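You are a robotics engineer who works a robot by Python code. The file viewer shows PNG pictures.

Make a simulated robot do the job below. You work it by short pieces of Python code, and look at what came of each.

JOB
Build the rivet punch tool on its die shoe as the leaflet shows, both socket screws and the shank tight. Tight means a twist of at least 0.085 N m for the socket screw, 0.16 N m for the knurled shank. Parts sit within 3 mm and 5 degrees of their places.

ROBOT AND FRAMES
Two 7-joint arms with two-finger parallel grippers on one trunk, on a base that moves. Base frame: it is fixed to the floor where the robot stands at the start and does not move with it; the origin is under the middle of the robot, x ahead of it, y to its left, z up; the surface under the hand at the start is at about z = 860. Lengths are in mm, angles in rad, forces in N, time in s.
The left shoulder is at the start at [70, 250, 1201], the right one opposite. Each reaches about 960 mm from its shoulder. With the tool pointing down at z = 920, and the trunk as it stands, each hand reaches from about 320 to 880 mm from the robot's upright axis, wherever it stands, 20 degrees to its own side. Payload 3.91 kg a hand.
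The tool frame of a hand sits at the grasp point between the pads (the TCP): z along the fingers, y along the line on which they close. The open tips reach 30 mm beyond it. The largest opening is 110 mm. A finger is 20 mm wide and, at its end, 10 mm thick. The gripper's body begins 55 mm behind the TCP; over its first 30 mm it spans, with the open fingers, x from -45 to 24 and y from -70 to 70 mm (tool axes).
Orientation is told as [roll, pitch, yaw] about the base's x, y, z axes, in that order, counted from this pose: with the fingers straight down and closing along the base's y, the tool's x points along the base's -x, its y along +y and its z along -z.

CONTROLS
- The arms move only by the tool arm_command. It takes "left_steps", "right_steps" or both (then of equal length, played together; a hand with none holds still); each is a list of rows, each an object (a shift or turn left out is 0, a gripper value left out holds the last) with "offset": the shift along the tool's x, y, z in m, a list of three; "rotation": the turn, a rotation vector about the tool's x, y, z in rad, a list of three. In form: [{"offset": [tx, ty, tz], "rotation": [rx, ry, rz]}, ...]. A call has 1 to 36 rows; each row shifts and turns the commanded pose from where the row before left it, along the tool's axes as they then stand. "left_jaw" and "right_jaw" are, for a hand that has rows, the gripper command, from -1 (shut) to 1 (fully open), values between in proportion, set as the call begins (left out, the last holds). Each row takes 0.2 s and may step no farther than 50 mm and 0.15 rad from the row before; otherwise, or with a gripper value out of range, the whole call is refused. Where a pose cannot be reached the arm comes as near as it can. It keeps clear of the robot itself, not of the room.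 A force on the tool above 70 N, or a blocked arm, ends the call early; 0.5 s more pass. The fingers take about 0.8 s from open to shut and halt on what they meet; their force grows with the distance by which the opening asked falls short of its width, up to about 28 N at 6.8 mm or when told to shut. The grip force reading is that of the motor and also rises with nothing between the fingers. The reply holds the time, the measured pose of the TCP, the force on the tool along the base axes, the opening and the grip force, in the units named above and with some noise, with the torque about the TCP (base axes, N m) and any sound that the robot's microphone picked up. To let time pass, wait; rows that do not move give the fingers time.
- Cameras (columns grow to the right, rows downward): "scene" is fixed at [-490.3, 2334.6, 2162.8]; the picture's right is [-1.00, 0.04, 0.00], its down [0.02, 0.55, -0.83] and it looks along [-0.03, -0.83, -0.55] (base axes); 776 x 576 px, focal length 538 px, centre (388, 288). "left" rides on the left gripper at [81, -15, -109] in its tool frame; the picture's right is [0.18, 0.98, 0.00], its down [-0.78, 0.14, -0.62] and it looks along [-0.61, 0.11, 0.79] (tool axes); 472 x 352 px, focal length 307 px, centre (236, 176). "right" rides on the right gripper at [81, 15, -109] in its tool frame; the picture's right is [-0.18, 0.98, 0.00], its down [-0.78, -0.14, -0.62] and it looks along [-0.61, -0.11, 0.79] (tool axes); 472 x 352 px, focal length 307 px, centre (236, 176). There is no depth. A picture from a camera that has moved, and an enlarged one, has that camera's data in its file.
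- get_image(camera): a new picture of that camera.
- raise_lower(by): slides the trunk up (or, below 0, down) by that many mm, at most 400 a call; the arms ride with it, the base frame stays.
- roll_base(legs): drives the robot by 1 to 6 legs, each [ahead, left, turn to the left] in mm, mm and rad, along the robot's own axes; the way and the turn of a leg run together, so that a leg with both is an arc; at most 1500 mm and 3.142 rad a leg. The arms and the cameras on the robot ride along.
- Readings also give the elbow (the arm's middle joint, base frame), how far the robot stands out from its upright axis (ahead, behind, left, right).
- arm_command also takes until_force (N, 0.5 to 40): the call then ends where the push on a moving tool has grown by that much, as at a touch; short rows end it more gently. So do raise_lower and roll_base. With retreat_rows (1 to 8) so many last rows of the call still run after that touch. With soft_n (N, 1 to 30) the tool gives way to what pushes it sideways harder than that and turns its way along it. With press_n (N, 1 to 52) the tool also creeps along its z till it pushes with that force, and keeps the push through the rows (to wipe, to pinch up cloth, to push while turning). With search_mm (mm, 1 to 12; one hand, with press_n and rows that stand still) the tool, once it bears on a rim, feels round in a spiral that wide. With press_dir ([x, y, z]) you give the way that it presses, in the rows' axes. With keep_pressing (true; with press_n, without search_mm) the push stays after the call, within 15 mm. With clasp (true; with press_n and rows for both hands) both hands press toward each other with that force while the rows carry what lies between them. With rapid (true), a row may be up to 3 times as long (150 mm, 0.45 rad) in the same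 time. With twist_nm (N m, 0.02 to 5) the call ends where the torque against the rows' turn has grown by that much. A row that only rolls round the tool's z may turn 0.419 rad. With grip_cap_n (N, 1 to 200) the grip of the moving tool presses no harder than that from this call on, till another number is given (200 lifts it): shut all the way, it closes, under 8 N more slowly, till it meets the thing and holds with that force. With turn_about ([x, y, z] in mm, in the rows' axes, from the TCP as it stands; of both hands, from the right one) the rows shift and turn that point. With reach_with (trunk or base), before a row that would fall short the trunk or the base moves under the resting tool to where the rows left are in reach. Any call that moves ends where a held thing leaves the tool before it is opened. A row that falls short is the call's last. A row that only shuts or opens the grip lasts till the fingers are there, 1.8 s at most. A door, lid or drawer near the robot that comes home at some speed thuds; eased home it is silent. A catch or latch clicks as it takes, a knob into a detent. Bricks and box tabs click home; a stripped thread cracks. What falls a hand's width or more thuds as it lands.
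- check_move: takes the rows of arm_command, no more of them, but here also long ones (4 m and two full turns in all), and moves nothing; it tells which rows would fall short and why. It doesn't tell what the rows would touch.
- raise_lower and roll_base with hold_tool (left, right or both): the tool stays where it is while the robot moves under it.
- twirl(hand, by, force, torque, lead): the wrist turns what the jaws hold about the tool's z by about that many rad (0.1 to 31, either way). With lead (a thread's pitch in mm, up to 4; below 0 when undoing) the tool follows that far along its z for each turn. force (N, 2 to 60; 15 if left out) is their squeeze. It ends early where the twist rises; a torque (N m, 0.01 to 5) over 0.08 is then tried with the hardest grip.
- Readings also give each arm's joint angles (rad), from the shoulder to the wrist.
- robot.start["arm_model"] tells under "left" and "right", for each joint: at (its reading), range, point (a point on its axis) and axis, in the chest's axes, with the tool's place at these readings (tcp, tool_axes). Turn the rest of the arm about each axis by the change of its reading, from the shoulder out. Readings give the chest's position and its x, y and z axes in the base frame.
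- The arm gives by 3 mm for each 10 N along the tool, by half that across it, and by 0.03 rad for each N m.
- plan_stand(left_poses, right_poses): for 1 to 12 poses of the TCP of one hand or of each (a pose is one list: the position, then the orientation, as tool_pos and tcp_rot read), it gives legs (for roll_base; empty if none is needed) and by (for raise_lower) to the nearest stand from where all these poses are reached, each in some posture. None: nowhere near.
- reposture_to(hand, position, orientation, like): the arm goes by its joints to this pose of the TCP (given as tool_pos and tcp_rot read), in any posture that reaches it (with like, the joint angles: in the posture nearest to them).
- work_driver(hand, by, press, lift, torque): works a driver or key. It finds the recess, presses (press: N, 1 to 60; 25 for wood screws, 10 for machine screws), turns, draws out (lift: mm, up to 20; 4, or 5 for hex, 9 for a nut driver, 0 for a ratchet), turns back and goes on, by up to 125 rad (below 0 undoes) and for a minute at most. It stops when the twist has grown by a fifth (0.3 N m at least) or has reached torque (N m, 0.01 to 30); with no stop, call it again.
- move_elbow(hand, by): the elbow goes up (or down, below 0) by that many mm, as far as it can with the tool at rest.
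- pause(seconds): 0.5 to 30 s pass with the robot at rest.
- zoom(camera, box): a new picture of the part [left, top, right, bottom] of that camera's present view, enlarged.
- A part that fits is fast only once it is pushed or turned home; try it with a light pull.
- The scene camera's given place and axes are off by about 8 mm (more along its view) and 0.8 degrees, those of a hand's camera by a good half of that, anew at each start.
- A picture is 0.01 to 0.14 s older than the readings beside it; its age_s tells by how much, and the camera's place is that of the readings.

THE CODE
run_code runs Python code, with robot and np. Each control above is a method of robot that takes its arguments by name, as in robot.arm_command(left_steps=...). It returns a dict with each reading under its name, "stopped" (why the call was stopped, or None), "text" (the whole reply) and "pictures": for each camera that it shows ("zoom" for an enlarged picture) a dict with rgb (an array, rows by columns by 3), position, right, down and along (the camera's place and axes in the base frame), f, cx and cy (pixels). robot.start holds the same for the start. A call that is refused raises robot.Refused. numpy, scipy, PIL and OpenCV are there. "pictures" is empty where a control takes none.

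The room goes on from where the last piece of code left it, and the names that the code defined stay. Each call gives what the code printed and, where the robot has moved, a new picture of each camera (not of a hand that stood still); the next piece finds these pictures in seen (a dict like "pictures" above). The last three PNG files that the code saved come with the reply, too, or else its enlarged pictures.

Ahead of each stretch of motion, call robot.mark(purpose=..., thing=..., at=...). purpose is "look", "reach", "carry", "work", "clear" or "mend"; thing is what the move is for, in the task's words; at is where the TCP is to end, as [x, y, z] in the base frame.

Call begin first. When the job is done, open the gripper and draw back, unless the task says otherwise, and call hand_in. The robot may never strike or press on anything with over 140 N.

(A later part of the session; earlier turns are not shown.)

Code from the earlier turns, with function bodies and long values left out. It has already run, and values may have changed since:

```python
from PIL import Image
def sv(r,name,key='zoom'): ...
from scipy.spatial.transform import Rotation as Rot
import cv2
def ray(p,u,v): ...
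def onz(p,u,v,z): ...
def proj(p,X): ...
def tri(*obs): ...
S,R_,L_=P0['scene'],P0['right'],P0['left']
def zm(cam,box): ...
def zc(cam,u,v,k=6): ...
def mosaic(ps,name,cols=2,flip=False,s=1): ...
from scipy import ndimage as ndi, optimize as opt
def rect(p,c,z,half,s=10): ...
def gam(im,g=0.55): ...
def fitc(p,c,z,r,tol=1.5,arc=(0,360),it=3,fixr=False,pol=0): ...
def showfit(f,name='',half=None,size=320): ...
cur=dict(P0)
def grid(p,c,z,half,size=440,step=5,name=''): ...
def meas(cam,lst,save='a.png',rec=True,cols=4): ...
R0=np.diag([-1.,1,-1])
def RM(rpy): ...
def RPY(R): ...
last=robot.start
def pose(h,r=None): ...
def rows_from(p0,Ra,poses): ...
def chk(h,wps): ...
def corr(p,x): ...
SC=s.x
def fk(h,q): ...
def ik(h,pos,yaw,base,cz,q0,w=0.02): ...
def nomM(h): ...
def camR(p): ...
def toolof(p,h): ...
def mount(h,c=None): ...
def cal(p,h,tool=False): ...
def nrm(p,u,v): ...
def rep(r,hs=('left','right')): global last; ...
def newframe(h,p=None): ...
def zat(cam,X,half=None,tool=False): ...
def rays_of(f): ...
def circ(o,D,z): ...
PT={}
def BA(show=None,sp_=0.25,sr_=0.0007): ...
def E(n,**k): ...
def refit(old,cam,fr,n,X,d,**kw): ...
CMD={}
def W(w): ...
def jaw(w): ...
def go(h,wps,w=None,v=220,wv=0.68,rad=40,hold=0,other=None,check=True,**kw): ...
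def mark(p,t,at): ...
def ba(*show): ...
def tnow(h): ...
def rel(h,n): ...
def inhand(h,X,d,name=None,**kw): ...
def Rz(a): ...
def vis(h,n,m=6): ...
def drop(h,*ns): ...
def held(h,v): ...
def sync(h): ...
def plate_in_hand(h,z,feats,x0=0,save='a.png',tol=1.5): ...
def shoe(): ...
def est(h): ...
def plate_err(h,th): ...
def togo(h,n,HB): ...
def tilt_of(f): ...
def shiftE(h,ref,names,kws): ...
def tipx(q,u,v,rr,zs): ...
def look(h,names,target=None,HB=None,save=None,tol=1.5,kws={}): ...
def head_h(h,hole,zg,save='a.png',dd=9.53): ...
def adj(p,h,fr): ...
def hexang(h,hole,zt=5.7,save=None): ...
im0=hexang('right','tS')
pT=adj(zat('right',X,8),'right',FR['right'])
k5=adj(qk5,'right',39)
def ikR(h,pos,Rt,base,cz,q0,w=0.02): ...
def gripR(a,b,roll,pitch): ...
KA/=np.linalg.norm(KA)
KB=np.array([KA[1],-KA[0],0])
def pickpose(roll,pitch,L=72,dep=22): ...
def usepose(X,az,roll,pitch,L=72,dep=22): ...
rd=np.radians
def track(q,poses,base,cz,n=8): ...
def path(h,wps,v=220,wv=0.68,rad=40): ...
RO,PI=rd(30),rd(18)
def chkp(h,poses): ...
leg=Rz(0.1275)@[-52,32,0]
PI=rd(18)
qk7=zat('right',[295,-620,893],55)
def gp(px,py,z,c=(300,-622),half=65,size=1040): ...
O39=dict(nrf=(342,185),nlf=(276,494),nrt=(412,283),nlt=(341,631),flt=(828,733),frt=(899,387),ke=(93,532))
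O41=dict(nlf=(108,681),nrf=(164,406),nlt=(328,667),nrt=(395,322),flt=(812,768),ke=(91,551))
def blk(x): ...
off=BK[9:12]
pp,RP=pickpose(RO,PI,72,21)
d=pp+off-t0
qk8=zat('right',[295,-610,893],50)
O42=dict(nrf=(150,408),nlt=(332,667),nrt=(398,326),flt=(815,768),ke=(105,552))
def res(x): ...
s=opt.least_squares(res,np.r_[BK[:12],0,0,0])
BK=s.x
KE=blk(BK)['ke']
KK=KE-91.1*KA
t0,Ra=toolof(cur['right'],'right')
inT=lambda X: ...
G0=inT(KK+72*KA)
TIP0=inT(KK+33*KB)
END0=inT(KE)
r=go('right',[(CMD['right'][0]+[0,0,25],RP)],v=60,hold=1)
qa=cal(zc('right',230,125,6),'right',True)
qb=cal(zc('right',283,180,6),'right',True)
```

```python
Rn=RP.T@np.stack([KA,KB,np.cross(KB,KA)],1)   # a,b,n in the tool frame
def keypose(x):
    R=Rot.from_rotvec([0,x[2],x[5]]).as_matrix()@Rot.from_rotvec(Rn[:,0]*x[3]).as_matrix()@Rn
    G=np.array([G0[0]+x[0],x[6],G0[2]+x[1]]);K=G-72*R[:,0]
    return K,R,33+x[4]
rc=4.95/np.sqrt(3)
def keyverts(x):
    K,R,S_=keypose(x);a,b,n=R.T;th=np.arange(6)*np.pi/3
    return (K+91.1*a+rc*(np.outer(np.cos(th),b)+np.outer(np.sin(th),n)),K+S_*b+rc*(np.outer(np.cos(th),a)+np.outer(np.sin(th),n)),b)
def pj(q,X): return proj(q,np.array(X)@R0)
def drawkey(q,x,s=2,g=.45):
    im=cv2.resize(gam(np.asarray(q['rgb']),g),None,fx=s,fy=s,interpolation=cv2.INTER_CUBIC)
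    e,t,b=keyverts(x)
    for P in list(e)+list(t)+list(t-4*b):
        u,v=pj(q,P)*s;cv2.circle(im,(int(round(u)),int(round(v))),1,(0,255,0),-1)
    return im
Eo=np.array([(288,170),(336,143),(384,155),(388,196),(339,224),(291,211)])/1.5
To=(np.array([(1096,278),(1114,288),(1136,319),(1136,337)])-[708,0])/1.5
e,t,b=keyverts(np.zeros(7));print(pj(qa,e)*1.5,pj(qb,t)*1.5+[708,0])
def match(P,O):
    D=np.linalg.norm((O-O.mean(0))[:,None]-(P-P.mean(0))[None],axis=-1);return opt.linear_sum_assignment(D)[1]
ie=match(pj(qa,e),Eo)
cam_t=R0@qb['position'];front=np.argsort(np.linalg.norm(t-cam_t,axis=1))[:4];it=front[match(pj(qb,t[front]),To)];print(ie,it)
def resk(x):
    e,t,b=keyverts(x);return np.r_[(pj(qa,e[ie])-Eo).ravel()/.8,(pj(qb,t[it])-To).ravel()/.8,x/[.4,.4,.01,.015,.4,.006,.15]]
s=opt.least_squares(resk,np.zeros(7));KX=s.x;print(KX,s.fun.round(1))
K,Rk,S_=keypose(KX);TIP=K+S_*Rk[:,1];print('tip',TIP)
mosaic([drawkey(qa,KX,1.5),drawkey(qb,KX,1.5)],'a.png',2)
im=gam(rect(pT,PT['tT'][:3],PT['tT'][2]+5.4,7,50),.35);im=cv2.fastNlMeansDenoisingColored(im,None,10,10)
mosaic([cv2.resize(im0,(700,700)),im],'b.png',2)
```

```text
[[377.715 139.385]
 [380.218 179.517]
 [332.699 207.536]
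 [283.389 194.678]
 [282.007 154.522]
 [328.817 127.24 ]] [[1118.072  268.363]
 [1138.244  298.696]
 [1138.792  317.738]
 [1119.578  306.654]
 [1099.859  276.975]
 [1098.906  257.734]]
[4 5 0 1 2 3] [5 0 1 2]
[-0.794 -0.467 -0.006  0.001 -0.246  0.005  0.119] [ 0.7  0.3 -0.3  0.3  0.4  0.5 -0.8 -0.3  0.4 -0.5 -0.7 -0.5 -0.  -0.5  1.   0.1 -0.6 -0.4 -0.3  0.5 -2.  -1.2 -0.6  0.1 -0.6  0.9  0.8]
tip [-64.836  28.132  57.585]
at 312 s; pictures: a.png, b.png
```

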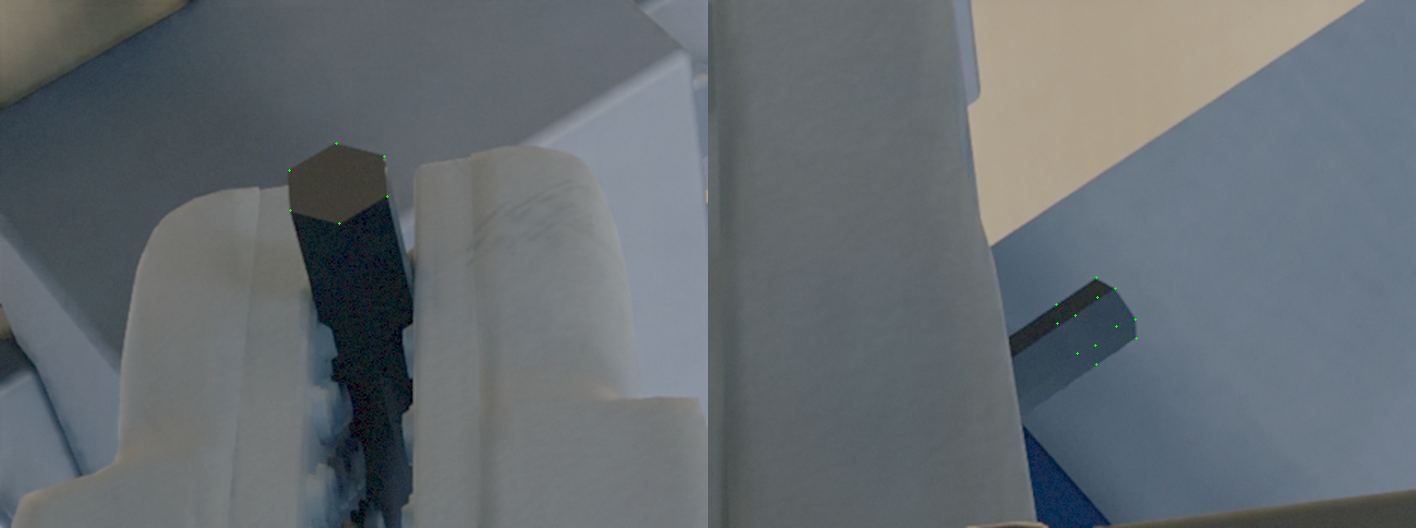

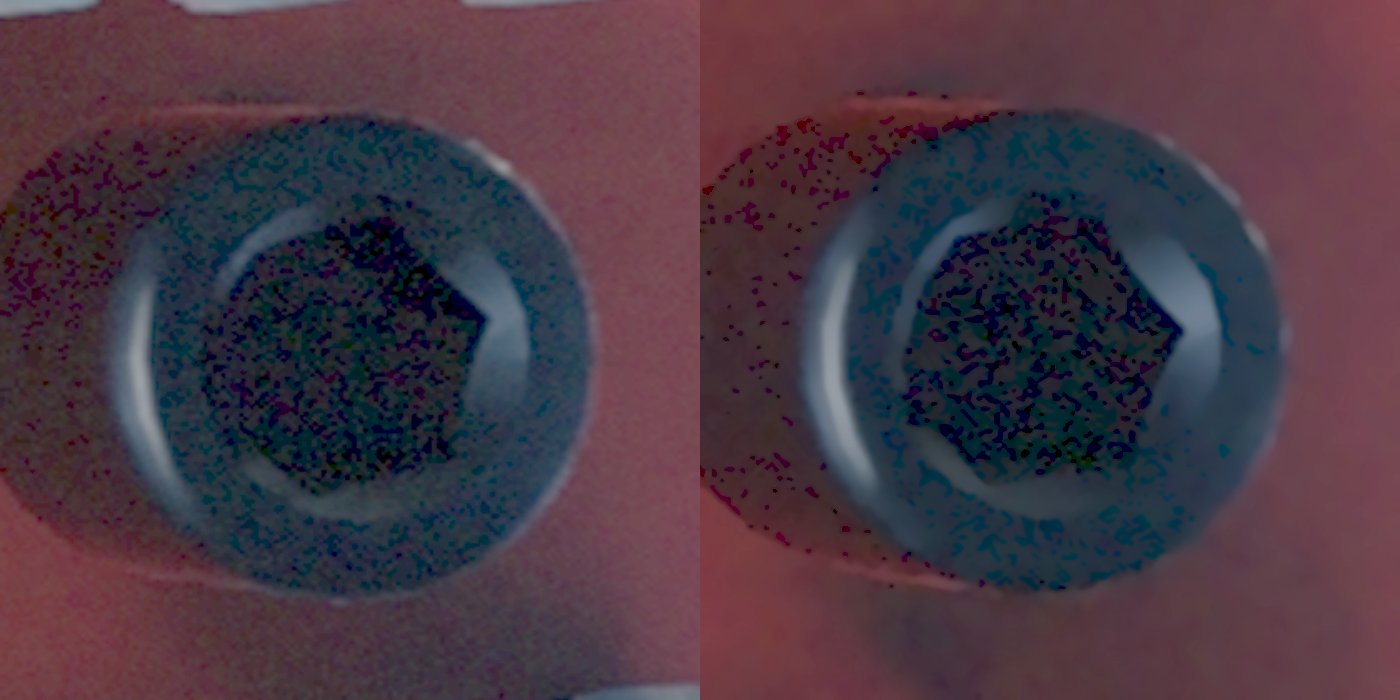

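```python
def keyat(X,az):
    a=np.array([np.cos(az),np.sin(az),0]);b=np.array([0,0,-1.]);R=np.stack([a,b,np.cross(b,a)],1)@Rk.T
    return np.array(X)-R@TIP,R
HS=lambda n:PT[n][:3]+[0,0,5.8]
AZ={'tS':rd(-14),'tT':rd(-21.7)}
u0=keyat(HS('tS')+[0,0,30],AZ['tS']);u1=keyat(HS('tS')+[0,0,7],AZ['tS'])
def slerp(Ra,Rb_,t): return Rot.from_rotvec(Rot.from_matrix(Rb_@Ra.T).as_rotvec()*t).as_matrix()@Ra
c=CMD['right'][0]
WP=[(c+[25,0,70],RP),(np.array([470,-500,1090.]),slerp(RP,u0[1],.4)),u0,u1]
ps=path('right',WP,200,0.68,[30,70,12])
HP=np.array([[sx,sy,sz] for sx in(-45,24) for sy in(-70,70) for sz in(-55,-110)]+[[100,35,-100],[100,-5,-100],list(TIP)])
q=np.array(last['right_joint angles'])
for p,R in ps[::2]+[ps[-1]]:
    P=p+HP@R.T;q,e,el,wr=ikR('right',p,R,(-50.7,-19.8,-.1275),1200,q);print(p.round(),P[P[:,2].argmin()].round(),q.round(2),el.round(),wr.round())
print(len(ps));chkp('right',ps);
```

```text
[ 291. -580.  949.] [ 315. -667.  933.] [ 1.16  1.71 -1.52  2.34 -2.41  1.19 -0.53] [ -99. -666. 1216.] [ 215. -504. 1106.]
[ 325. -572. 1011.] [ 345. -659.  989.] [ 1.29  1.63 -1.39  2.28 -2.15  1.38 -0.62] [ -69. -672. 1206.] [ 258. -502. 1174.]
[ 375. -548. 1038.] [ 378. -631. 1000.] [ 1.38  1.42 -1.32  2.1  -1.89  1.59 -0.54] [  10. -674. 1192.] [ 336. -500. 1218.]
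[ 423. -523. 1065.] [ 410. -597. 1013.] [ 1.44  1.24 -1.28  1.88 -1.68  1.73 -0.43] [  81. -663. 1188.] [ 410. -504. 1253.]
[ 458. -493. 1080.] [ 428. -553. 1018.] [ 1.46  1.11 -1.25  1.69 -1.5   1.8  -0.29] [ 132. -646. 1187.] [ 466. -508. 1269.]
[ 479. -456. 1084.] [ 434. -499. 1017.] [ 1.44  1.02 -1.23  1.57 -1.33  1.8  -0.13] [ 164. -631. 1180.] [ 503. -507. 1265.]
[ 491. -416. 1080.] [ 434. -440. 1013.] [ 1.4   0.97 -1.21  1.51 -1.16  1.75  0.04] [ 181. -621. 1168.] [ 524. -503. 1246.]
[ 502. -376. 1075.] [ 435. -378. 1013.] [ 1.34  0.93 -1.18  1.48 -1.01  1.64  0.2 ] [ 191. -613. 1152.] [ 536. -495. 1219.]
[ 512. -335. 1070.] [ 440. -316. 1017.] [ 1.27  0.9  -1.16  1.48 -0.88  1.5   0.34] [ 195. -607. 1133.] [ 540. -483. 1186.]
[ 521. -301. 1057.] [ 448. -267. 1014.] [ 1.19  0.88 -1.14  1.5  -0.79  1.35  0.42] [ 195. -602. 1111.] [ 539. -467. 1148.]
[ 521. -301. 1043.] [ 448. -266. 1001.] [ 1.17  0.88 -1.15  1.5  -0.8   1.34  0.4 ] [ 194. -601. 1105.] [ 539. -467. 1134.]
20
every row is in reach
at 312 s; pictures: scene
```

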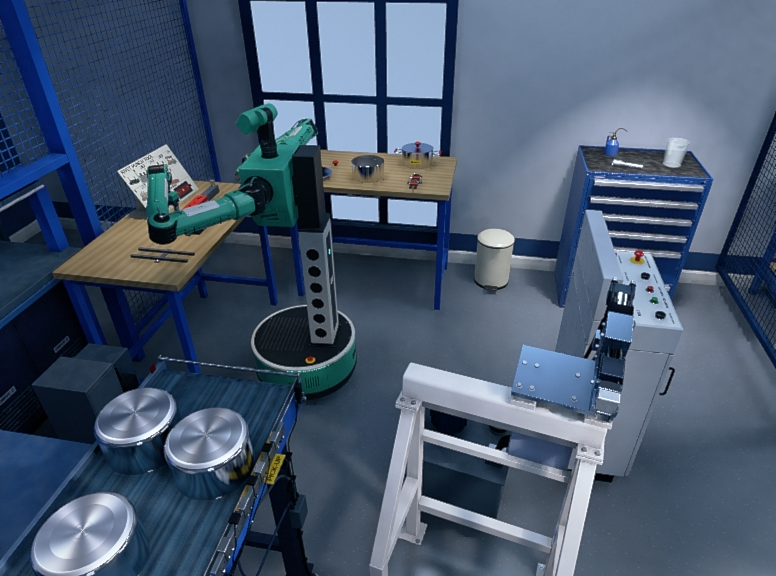

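```python
r=go('right',WP,v=200,rad=[30,70,12],hold=2);print(r['right_joint angles'])
newframe('right')
qb=cal(zc('right',295,180,6),'right',True)
qw=cal(zc('right',330,160,2.2),'right')
Image.fromarray(drawkey(qb,KX,2,.55)).save('a.png')
Image.fromarray(cv2.resize(gam(np.asarray(qw['rgb']),.6),None,fx=2.5,fy=2.5,interpolation=cv2.INTER_CUBIC)).save('b.png')
t,R=est('right');print(HS('tS')-(t+R@TIP),R@Rk)
sv(robot.zoom(camera='scene',box=[160,178,240,237]),'c.png');
```

```text
t 317.1 stopped: None
  right [520.3, -301.0, 1045.8] [-1.065, -0.143, -3.11] F [-0.7, 0.2, 1.1] M [-0.05, -0.04, 0.01] w 4.1 g 27.7 el [190.6, -605.5, 1106.2]
  > right joints allow a turn about the tool's z of: [3.142, -3.665]
  rows 22 read-cmd [-0.6  0.3  2.9] [2. 5. 5.]
[1.18, 0.894, -1.147, 1.524, -0.796, 1.33, 0.412]
frame right 44 [ 519.382 -300.482 1045.363] [-1.0643, -0.1441, -3.1119] | read-cam [ 0.918 -0.518  0.437] [-0.0007, 0.0011, 0.0019]
[ 0.994 -0.142 -9.261] [[ 0.971  0.004 -0.238]
 [-0.238 -0.002 -0.971]
 [ 0.005 -1.     0.001]]
at 317 s; pictures: scene, right, a.png, b.png, c.png
```

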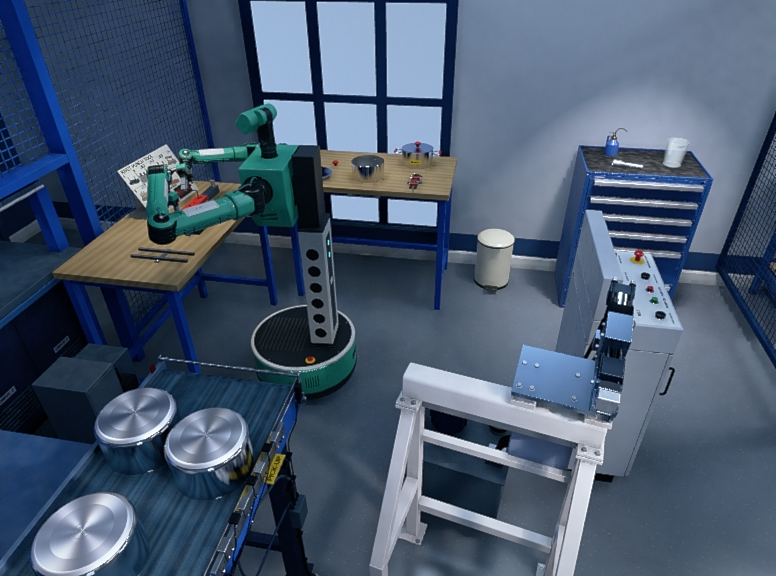

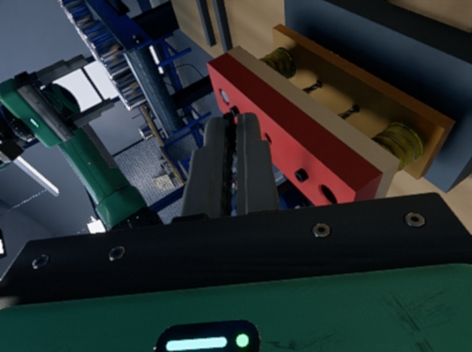

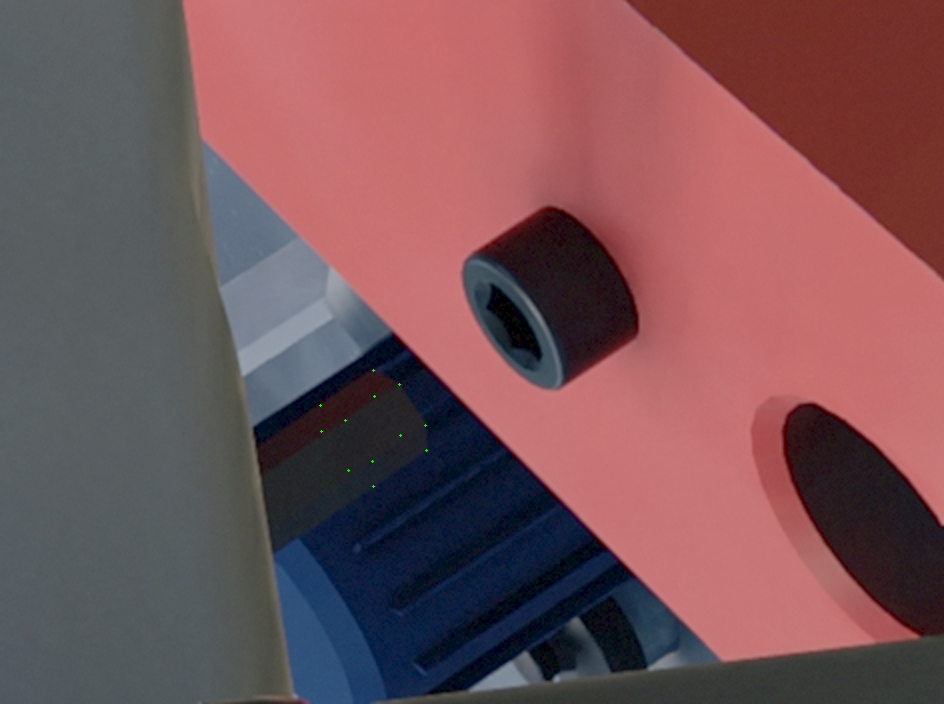

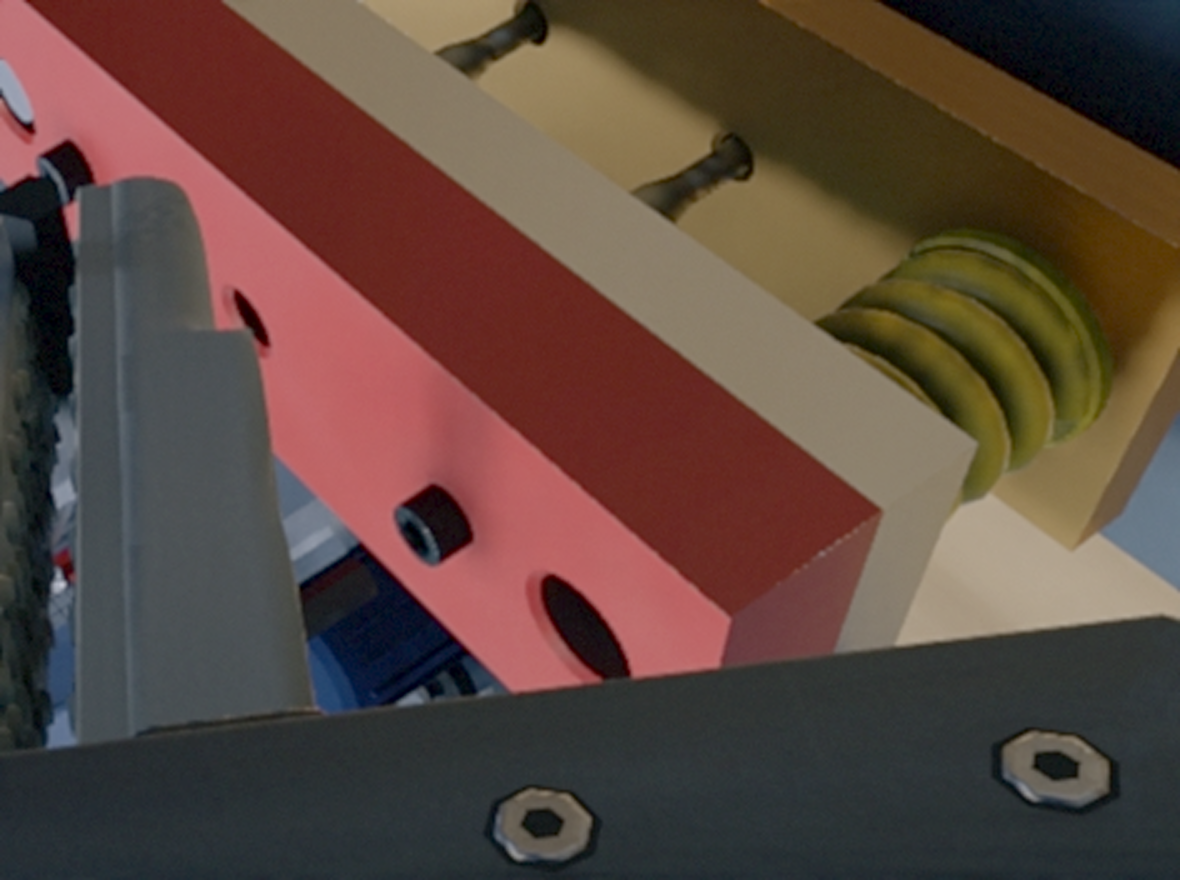

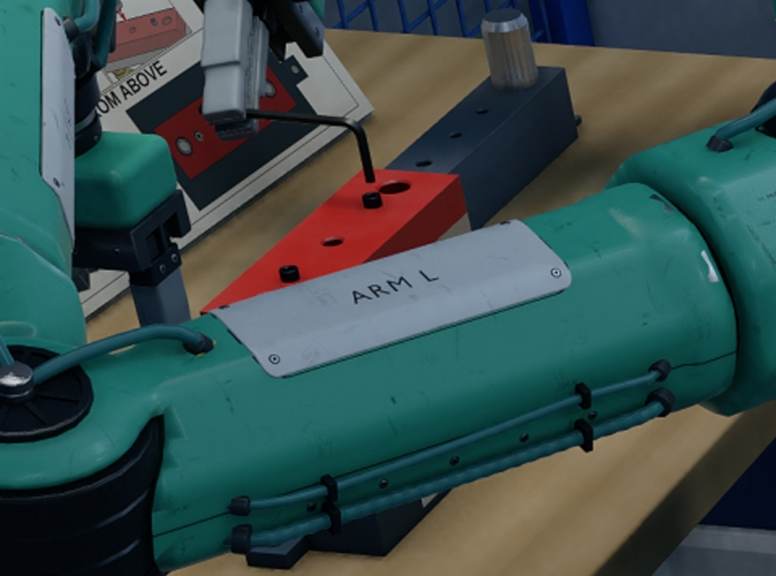

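```python
from scipy.spatial import ConvexHull
th_=np.linspace(0,2*np.pi,120,endpoint=False)
def ring(c,r,z): return np.c_[c[0]+r*np.cos(th_),c[1]+r*np.sin(th_),np.full(120,c[2]+z)]
def headpts(c): return np.r_[ring(c,4.85,0),ring(c,5,.2),ring(c,5,5.5),ring(c,4.85,5.85),ring(c,4.5,6)]
def hullfit(p,P3,rng=14,ok=None):
    im=ndi.gaussian_filter((np.asarray(p['rgb']).astype(float)/255)**.8,(.7,.7,0))
    uv=proj(p,P3);H=uv[ConvexHull(uv).vertices];H=np.r_[H,H[:1]]
    s=np.r_[0,np.cumsum(np.linalg.norm(np.diff(H,axis=0),axis=1))];ss=np.linspace(0,s[-1],90,endpoint=False)
    B=np.c_[np.interp(ss,s,H[:,0]),np.interp(ss,s,H[:,1])];T=np.roll(B,-1,0)-np.roll(B,1,0);N=np.c_[T[:,1],-T[:,0]];N/=np.linalg.norm(N,axis=1)[:,None]
    def smp(Q): return np.stack([ndi.map_coordinates(im[...,j],[Q[...,1]-.5,Q[...,0]-.5],order=1,mode='nearest') for j in range(3)],-1)
    g=np.arange(-rng,rng+.1,1);D=np.stack(np.meshgrid(g,g),-1).reshape(-1,1,2)
    sc=np.minimum(np.linalg.norm(smp(B+D+1.5*N)-smp(B+D-1.5*N),axis=-1),.3).sum(1);d=D[sc.argmax(),0].astype(float)
    for it in range(3):
        t=np.linspace(-2.5,2.5,51);Q=(B+d)[:,None]+t[None,:,None]*N[:,None]
        G=np.linalg.norm(smp(Q+.7*N[:,None])-smp(Q-.7*N[:,None]),axis=-1);e=t[G.argmax(1)];w=(G.max(1)>.05)&(np.abs(e)<2.3)
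        x=opt.least_squares(lambda x:(N@x[:2]+x[2]-e)[w],np.zeros(3),loss='soft_l1',f_scale=.3).x;d=d+x[:2]
    return d,x[2],int(w.sum()),B+d
def sideview(n,others,save='a.png'):
    ims=[];obs=[];off=np.zeros(3)
    for k in [n]+others:
        c=PT[k][:3];P3=headpts(c) if k in('tS','tT') else ring(c,PT[k][3],0)
        p=zat('right',c+[0,0,3]);d,gr,m,B=hullfit(p,P3+off,16 if k==n else 9)
        C=P3.mean(0);uv=proj(p,C+off)+d;obs.append((p,C,uv))
        if k==n: o,dr=ray(p,*uv);off=o+dr*((C-o)@dr)-C
        im=cv2.resize(gam(np.asarray(p['rgb']),.55),None,fx=2,fy=2,interpolation=cv2.INTER_CUBIC)
        for u,v in B[::2]*2: cv2.circle(im,(int(u),int(v)),1,(255,255,0),-1)
        if k==n:
            e,t,b=keyverts(KX)
            for u,v in pj(cal(p,'right',True),np.r_[t,t-5*b])*2: cv2.circle(im,(int(round(u)),int(round(v))),1,(0,255,0),-1)
            ims.append(im[100:604,172:722])
        else: ims.append(im[100:604,322:622])
        print(k,'grow %.2f n %d'%(gr,m),end='; ')
    t0,Ra=toolof(cur['right'],'right');t1,R1=est('right');pri=(t0+Ra@TIP)-(t1+R1@TIP)
    s=opt.least_squares(lambda x:np.r_[np.concatenate([(proj(p,C+x)-uv)/(.3 if i==0 else 1.) for i,(p,C,uv) in enumerate(obs)]),(x-pri)/.9],np.zeros(3))
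    d=PT[n][:3]+[0,0,6]+s.x-(t0+Ra@TIP)
    los=(PT[n][:3]-cur['right']['position'])*[1,1,0];los/=np.linalg.norm(los)
    print('res',s.fun.round(1),'\n tip->socket',d.round(2),'along sight %.2f across %.2f'%(d@los,d@np.cross([0,0,1],los)))
    Image.fromarray(np.concatenate(ims,1)).save(save)
    return d,los
d,los=sideview('tS',['topL'])
def sceneview(n,save='b.png'):
    u,v=proj(corr(S,SC),PT[n][:3]+[0,0,10]);p=corr(zc('scene',u,v),SC)
    c=PT[n][:3];l=(c-p['position'])*[1,1,0];l/=np.linalg.norm(l);e=np.cross(l,[0,0,1])
    g=np.arange(-16,16,.05);zz=np.arange(36,-12,-.05)
    X=c+g[None,:,None]*e+zz[:,None,None]*np.array([0,0,1.]);uv=(proj(p,X)-.5).astype('float32')
    im=cv2.remap(np.asarray(p['rgb']).astype('uint8'),uv[...,0],uv[...,1],cv2.INTER_CUBIC)
    Image.fromarray(gam(im,.7)).save(save);return im,g,zz,e
im,g,zz,e=sceneview('tS');print(e,d@e)
```

```text
tS grow -1.20 n 90; topL grow -0.10 n 90; res [ 1.  -0.9 -4.5  4.  -0.5  0.5  0.4] 
 tip->socket [ 0.55  0.3  -8.7 ] along sight -0.22 across -0.59
[-0.941 -0.339  0.   ] -0.6233810922065762
at 317 s; pictures: a.png, b.png
```

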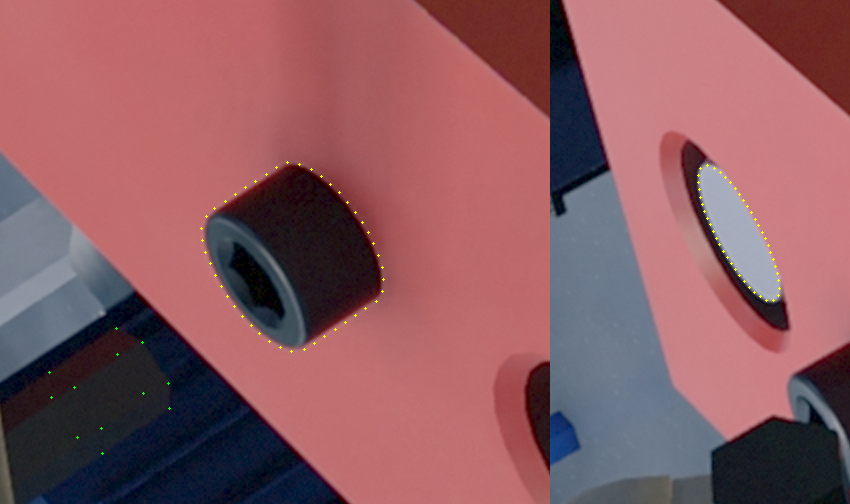

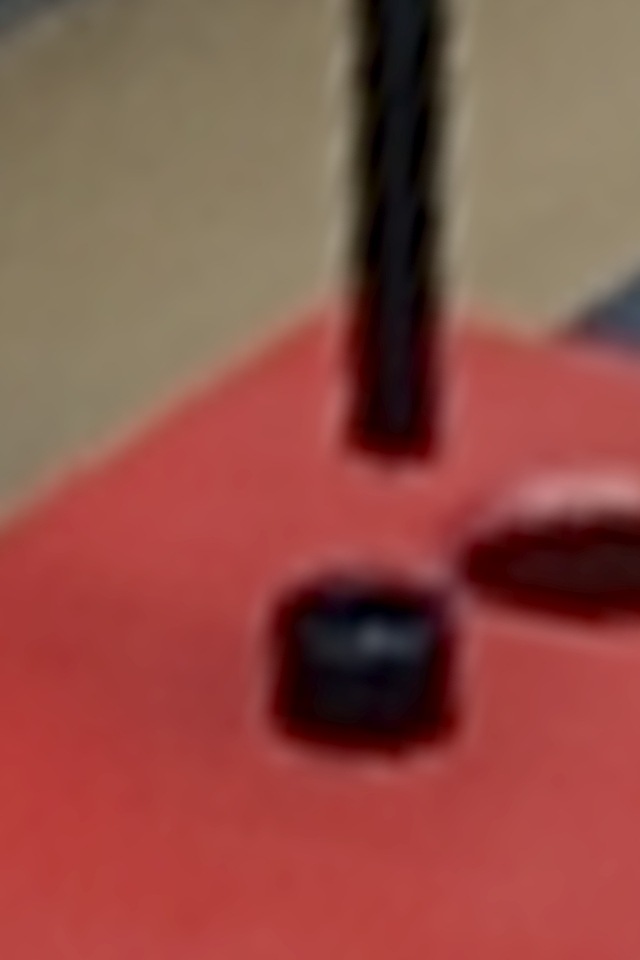

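```python
def scene_off(n,gap,save='b.png'):
    im,g,zz,e=sceneview(n,save);I=im[...,0].astype(float)
    def mid(z0,z1,c0,r):
        pr=I[(zz>z0)&(zz<z1)].mean(0);gr=ndi.gaussian_filter1d(pr,8,order=1)
        def edge(x,sg):
            m=np.abs(g-x)<2.0;w=np.maximum(sg*gr[m],0);w=np.maximum(w-.4*w.max(),0);return (w@g[m])/w.sum()
        a,b=edge(c0-r,-1),edge(c0+r,1);return (a+b)/2,b-a
    pr=I[(zz>-3)&(zz<8)].mean(0);c0=g[ndi.uniform_filter1d(pr,190)[150:-150].argmin()+150]
    col=I[:,np.abs(g-c0)<2].mean(1);k=np.where((zz<3)&(zz>-7))[0];zb=zz[k[np.gradient(col)[k].argmax()]]+2.0   # head's foot
    h,hw=mid(zb+.2,zb+2.5,c0,4.8);t,tw=mid(zb+6+max(gap+2,4),zb+6+max(gap+5,9),h,2.4)
    print('scene: head %.2f (%.1f) key %.2f (%.1f) -> %.2f'%(h,hw,t,tw,h-t));return h-t,e
so,e=scene_off('tS',8.7)
def fuse(d,los,so,e,w=.7):
    ac=np.cross([0,0,1],los);s=(so-(d@ac)*(ac@e))/(los@e);s2=w*s+(1-w)*(d@los)
    out=ac*(d@ac)+los*s2+[0,0,d[2]-0.27*(s2-d@los)];print('along sight by scene %.2f'%s,'fused',out.round(2));return out
df=fuse(d,los,so,e)
mark('work','right socket screw, with the hex key',CMD['right'][0]+df+[0,0,-3])
r=go('right',[(CMD['right'][0]+df+[0,0,2],CMD['right'][1])],v=15,hold=1)
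newframe('right');d,los=sideview('tS',['topL']);so,e=scene_off('tS',-d[2]);df=fuse(d,los,so,e)
```

```text
scene: head 2.17 (9.1) key 3.58 (4.6) -> -1.40
along sight by scene -1.81 fused [ 1.4  -0.42 -8.39]
t 318.2 stopped: None
  right [521.7, -300.8, 1037.9] [-1.065, -0.143, -3.11] F [0.2, 0.8, 0.7] M [0.02, 0.0, -0.04] w 4.1 g 27.9 el [193.5, -609.2, 1104.4]
  > right joints allow a turn about the tool's z of: [3.316, -3.665]
  rows 5 read-cmd [-0.6  0.9  1.4] [2. 5. 5.]
frame right 45 [ 520.981 -301.226 1038.992] [-1.0652, -0.1445, -3.1099] | read-cam [ 0.719  0.426 -1.092] [0.0002, 0.0015, -0.0001]
tS grow -1.29 n 76; topL grow -0.37 n 90; res [ 0.9 -0.7 -3.8  3.1 -0.5  0.7  0.5] 
 tip->socket [-0.95  0.84 -1.54] along sight 1.27 across -0.01
scene: head 2.17 (9.1) key 2.51 (4.6) -> -0.34
along sight by scene -0.65 fused [ 0.07 -0.04 -1.18]
at 318 s; pictures: scene, right, a.png, b.png
```

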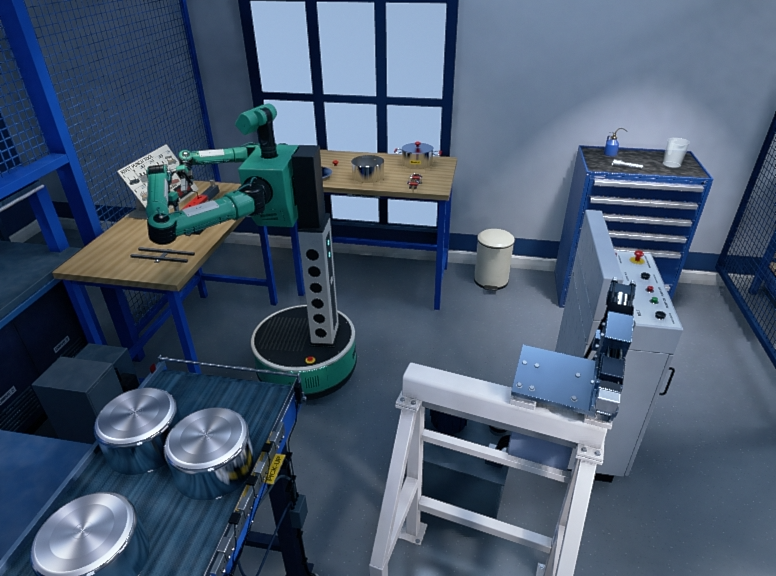

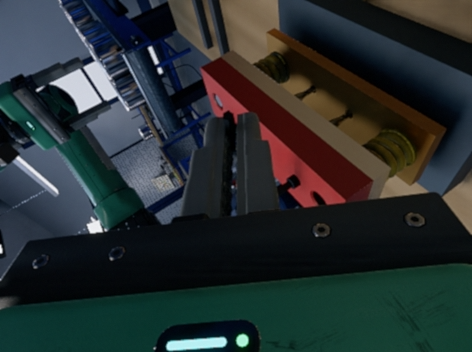

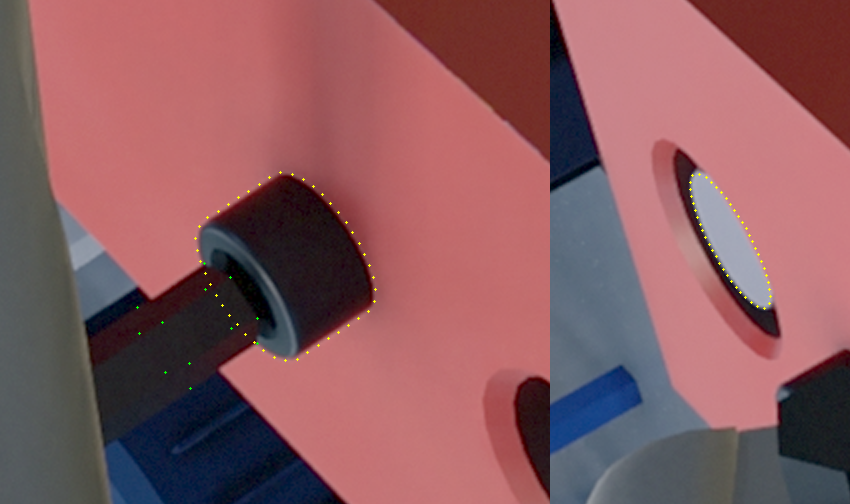

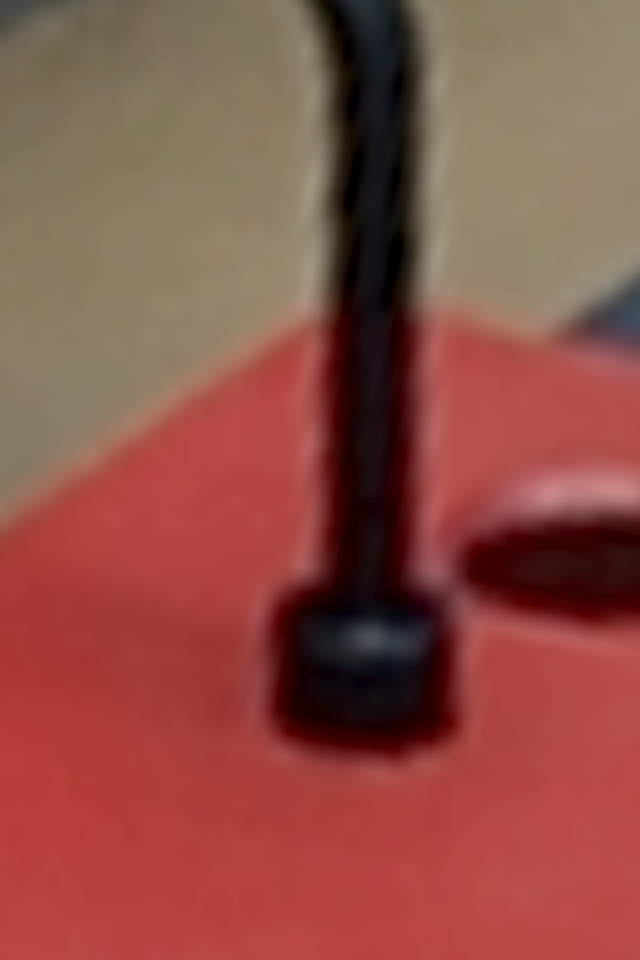

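```python
c0=CMD['right']
r=go('right',[(c0[0]+[0,0,-5.3],c0[1])],v=4.5,until_force=3,hold=2)
newframe('right');d,los=sideview('tS',['topL']);so,e=scene_off('tS',0)
print(r.get('right_mean force'))
```

```text
t 319.9 stopped: stopped in row 6 (right hand): the force on the tool changed by as much as was asked; the commanded pose now lies on the row's line, as far along as the tool got
  right [521.8, -301.5, 1035.4] [-1.067, -0.147, -3.107] F [-0.2, -0.1, 0.2] M [-0.04, 0.0, -0.01] w 4.1 g 28.2 el [194.4, -601.5, 1102.6]
  > right joints allow a turn about the tool's z of: [3.316, -3.665]
  > stopped in row 6 (right hand): the force on the tool changed by as much as was asked; the commanded pose now lies on the row's line, as far along as the tool got
  rows 10 read-cmd [-0.5  0.2  4.2] [-0.  1.  8.]
frame right 46 [ 522.051 -301.209 1035.961] [-1.0661, -0.1477, -3.1063] | read-cam [-0.251 -0.291 -0.561] [-0.0009, 0.0007, -0.0007]
tS grow -1.13 n 75; topL grow -0.56 n 90; res [ 0.8 -0.7 -3.6  2.8 -0.8  0.1 -0.2] 
 tip->socket [-1.55  0.76  0.3 ] along sight 1.67 across 0.42
scene: head 2.17 (9.1) key 2.49 (4.5) -> -0.32
None
at 320 s; pictures: scene, a.png, b.png
```

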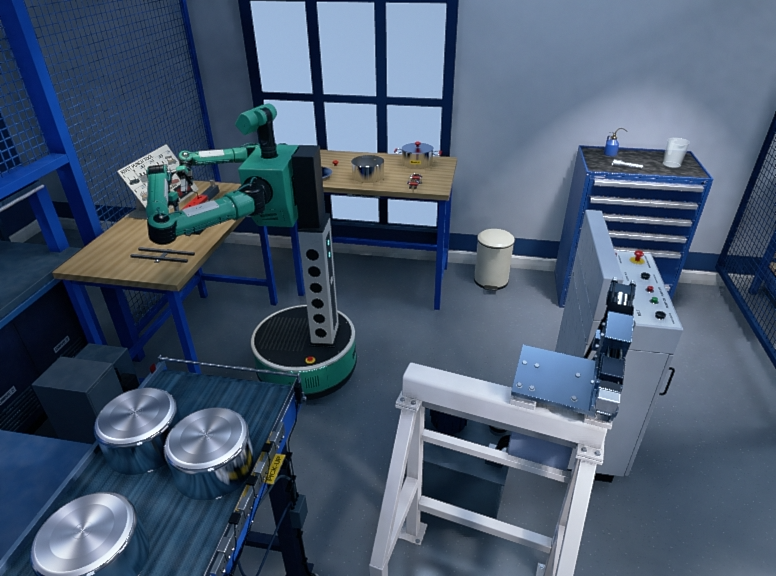

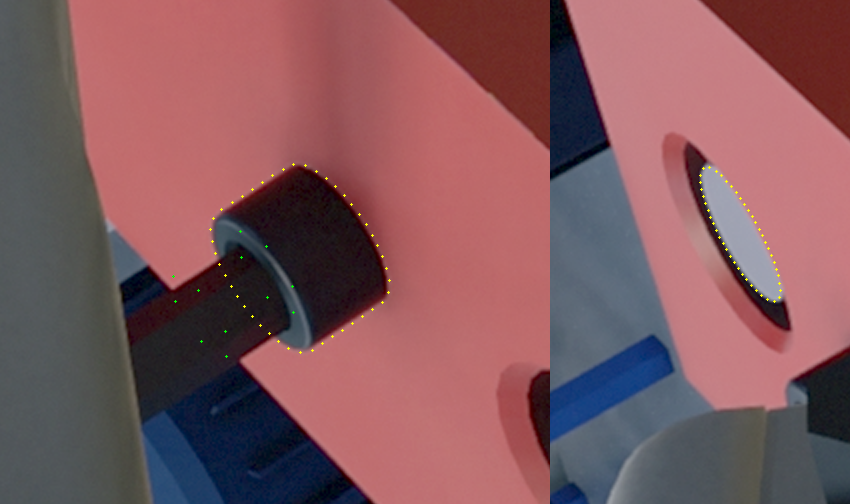

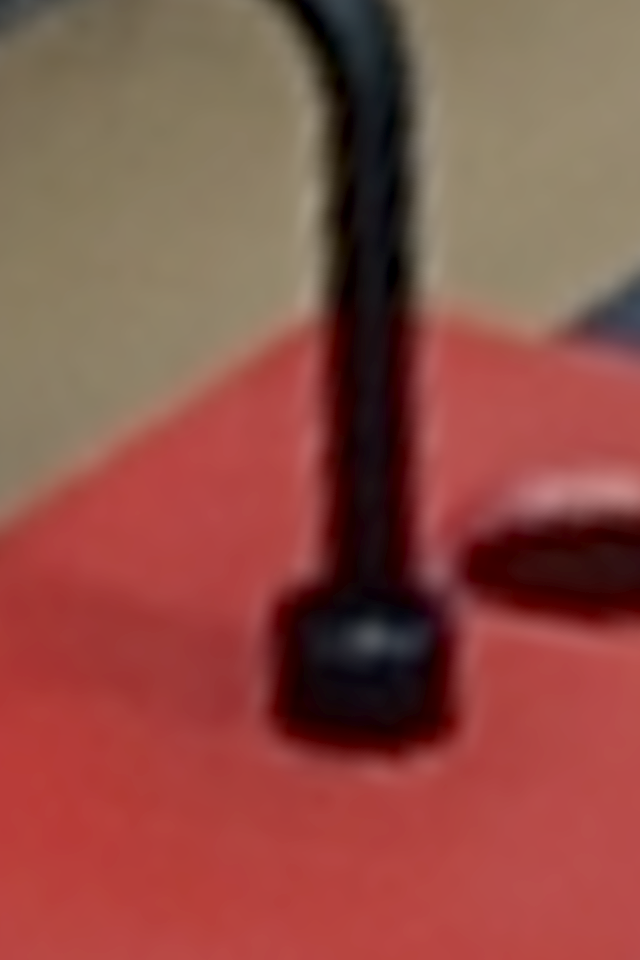

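```python
def upright(n,save='a.png',g_=.5,navg=1,half=9):
    c=PT[n][:3];p=zat('right',c+[0,0,7]);l=(c+[0,0,6]-p['position']);l/=np.linalg.norm(l);e=np.cross(l,[0,0,1]);e/=np.linalg.norm(e);up=np.cross(e,l)
    g=np.arange(-half,half,.02);zz=np.arange(12,-9,-.02)
    X=c+[0,0,6]+g[None,:,None]*e+zz[:,None,None]*up;uv=(proj(p,X)-.5).astype('float32')
    im=gam(cv2.remap(np.asarray(p['rgb']).astype('uint8'),uv[...,0],uv[...,1],cv2.INTER_CUBIC),g_).copy()
    t0,Ra=toolof(p,'right');ee,t,b=keyverts(KX)
    for P in np.r_[t,t-5*b]:
        dv=t0+Ra@P-p['position'];Q=p['position']+dv*((c+[0,0,6]-p['position'])@l)/(dv@l)-(c+[0,0,6])
        cv2.circle(im,(int((Q@e+half)*50),int((12-Q@up)*50)),2,(0,255,0),-1)
    if save: Image.fromarray(im).save(save)
    return im
upright('tS');
qa=cal(zc('right',230,125,6),'right',True);Image.fromarray(drawkey(qa,KX,2)).save('b.png')
```

```text
at 320 s; pictures: a.png, b.png
```

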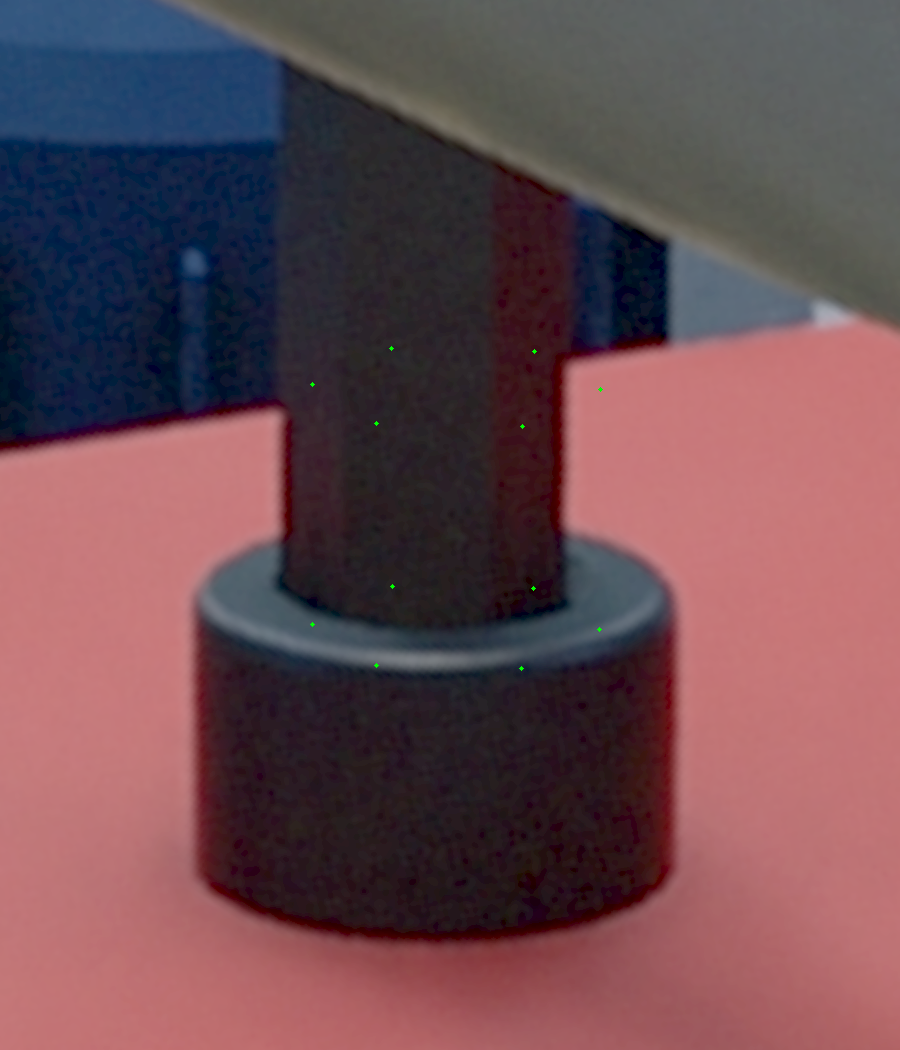

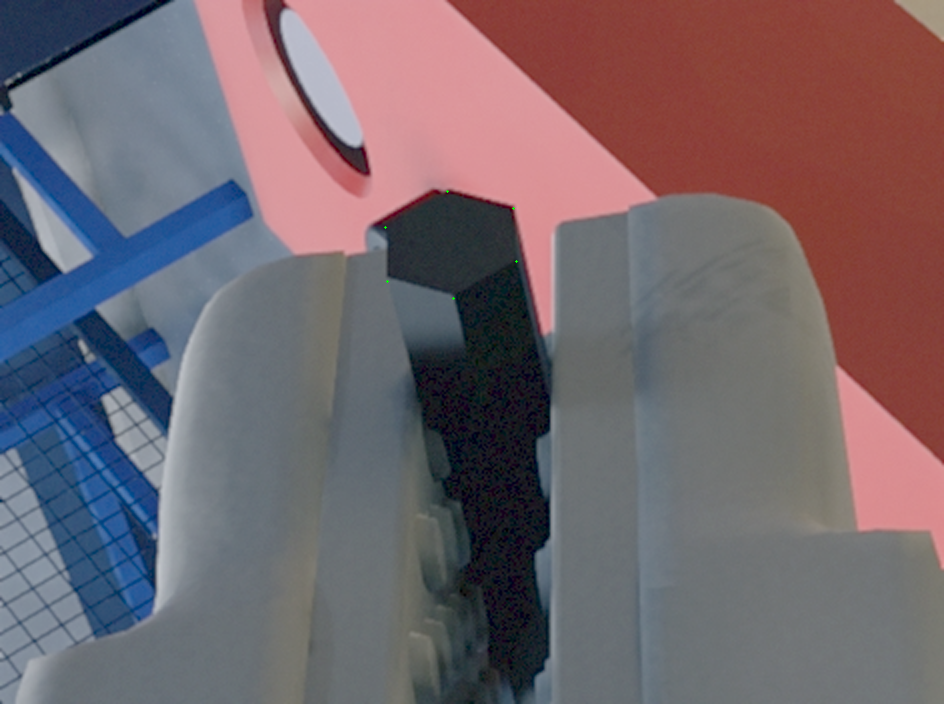

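```python
def about(P,X,ang,dp=(0,0,0)):
    Q=Rz(ang);return X+Q@(P[0]-X)+np.array(dp),Q@P[1]
def raw(poses,**kw):
    r=robot.arm_command(right_steps=rows_from(*CMD['right'],poses),**kw);CMD['right']=poses[-1];rep(r,['right'])
    if 'right_mean force' in r: print('  mean F',r['right_mean force'])
    return r
CMD['right']=est('right');P=CMD['right'];X=P[0]+P[1]@TIP
dp=[.2,.25,0]
ps=[about(P,X,a,dp) for a in(.02,.045,.06,.04,.02,0,-.02,-.04,-.06,-.04,-.02,0,0)]
r=raw(ps,press_n=2.5,press_dir=[float(x) for x in Rk[:,1]])
newframe('right');d,los=sideview('tS',['topL'],'b.png');upright('tS');
```

```text
t 322.7 stopped: None
  right [523.1, -300.8, 1035.2] [-1.074, -0.144, -3.114] F [2.9, -0.3, 4.2] M [0.1, 0.11, -0.05] w 4.1 g 28.3 el [192.1, -605.5, 1101.3]
  > right joints allow a turn about the tool's z of: [3.316, -3.665]
frame right 47 [ 521.252 -301.554 1035.415] [-1.0738, -0.1451, -3.1136] | read-cam [ 1.848  0.754 -0.215] [-0.0002, 0.0011, -0.0004]
tS grow -1.15 n 75; topL grow -0.67 n 90; res [ 0.7 -0.6 -2.9  2.7  0.1 -0.   0.1] 
 tip->socket [-1.38 -0.41  0.91] along sight 0.78 across 1.21
at 323 s; pictures: scene, b.png, a.png
```

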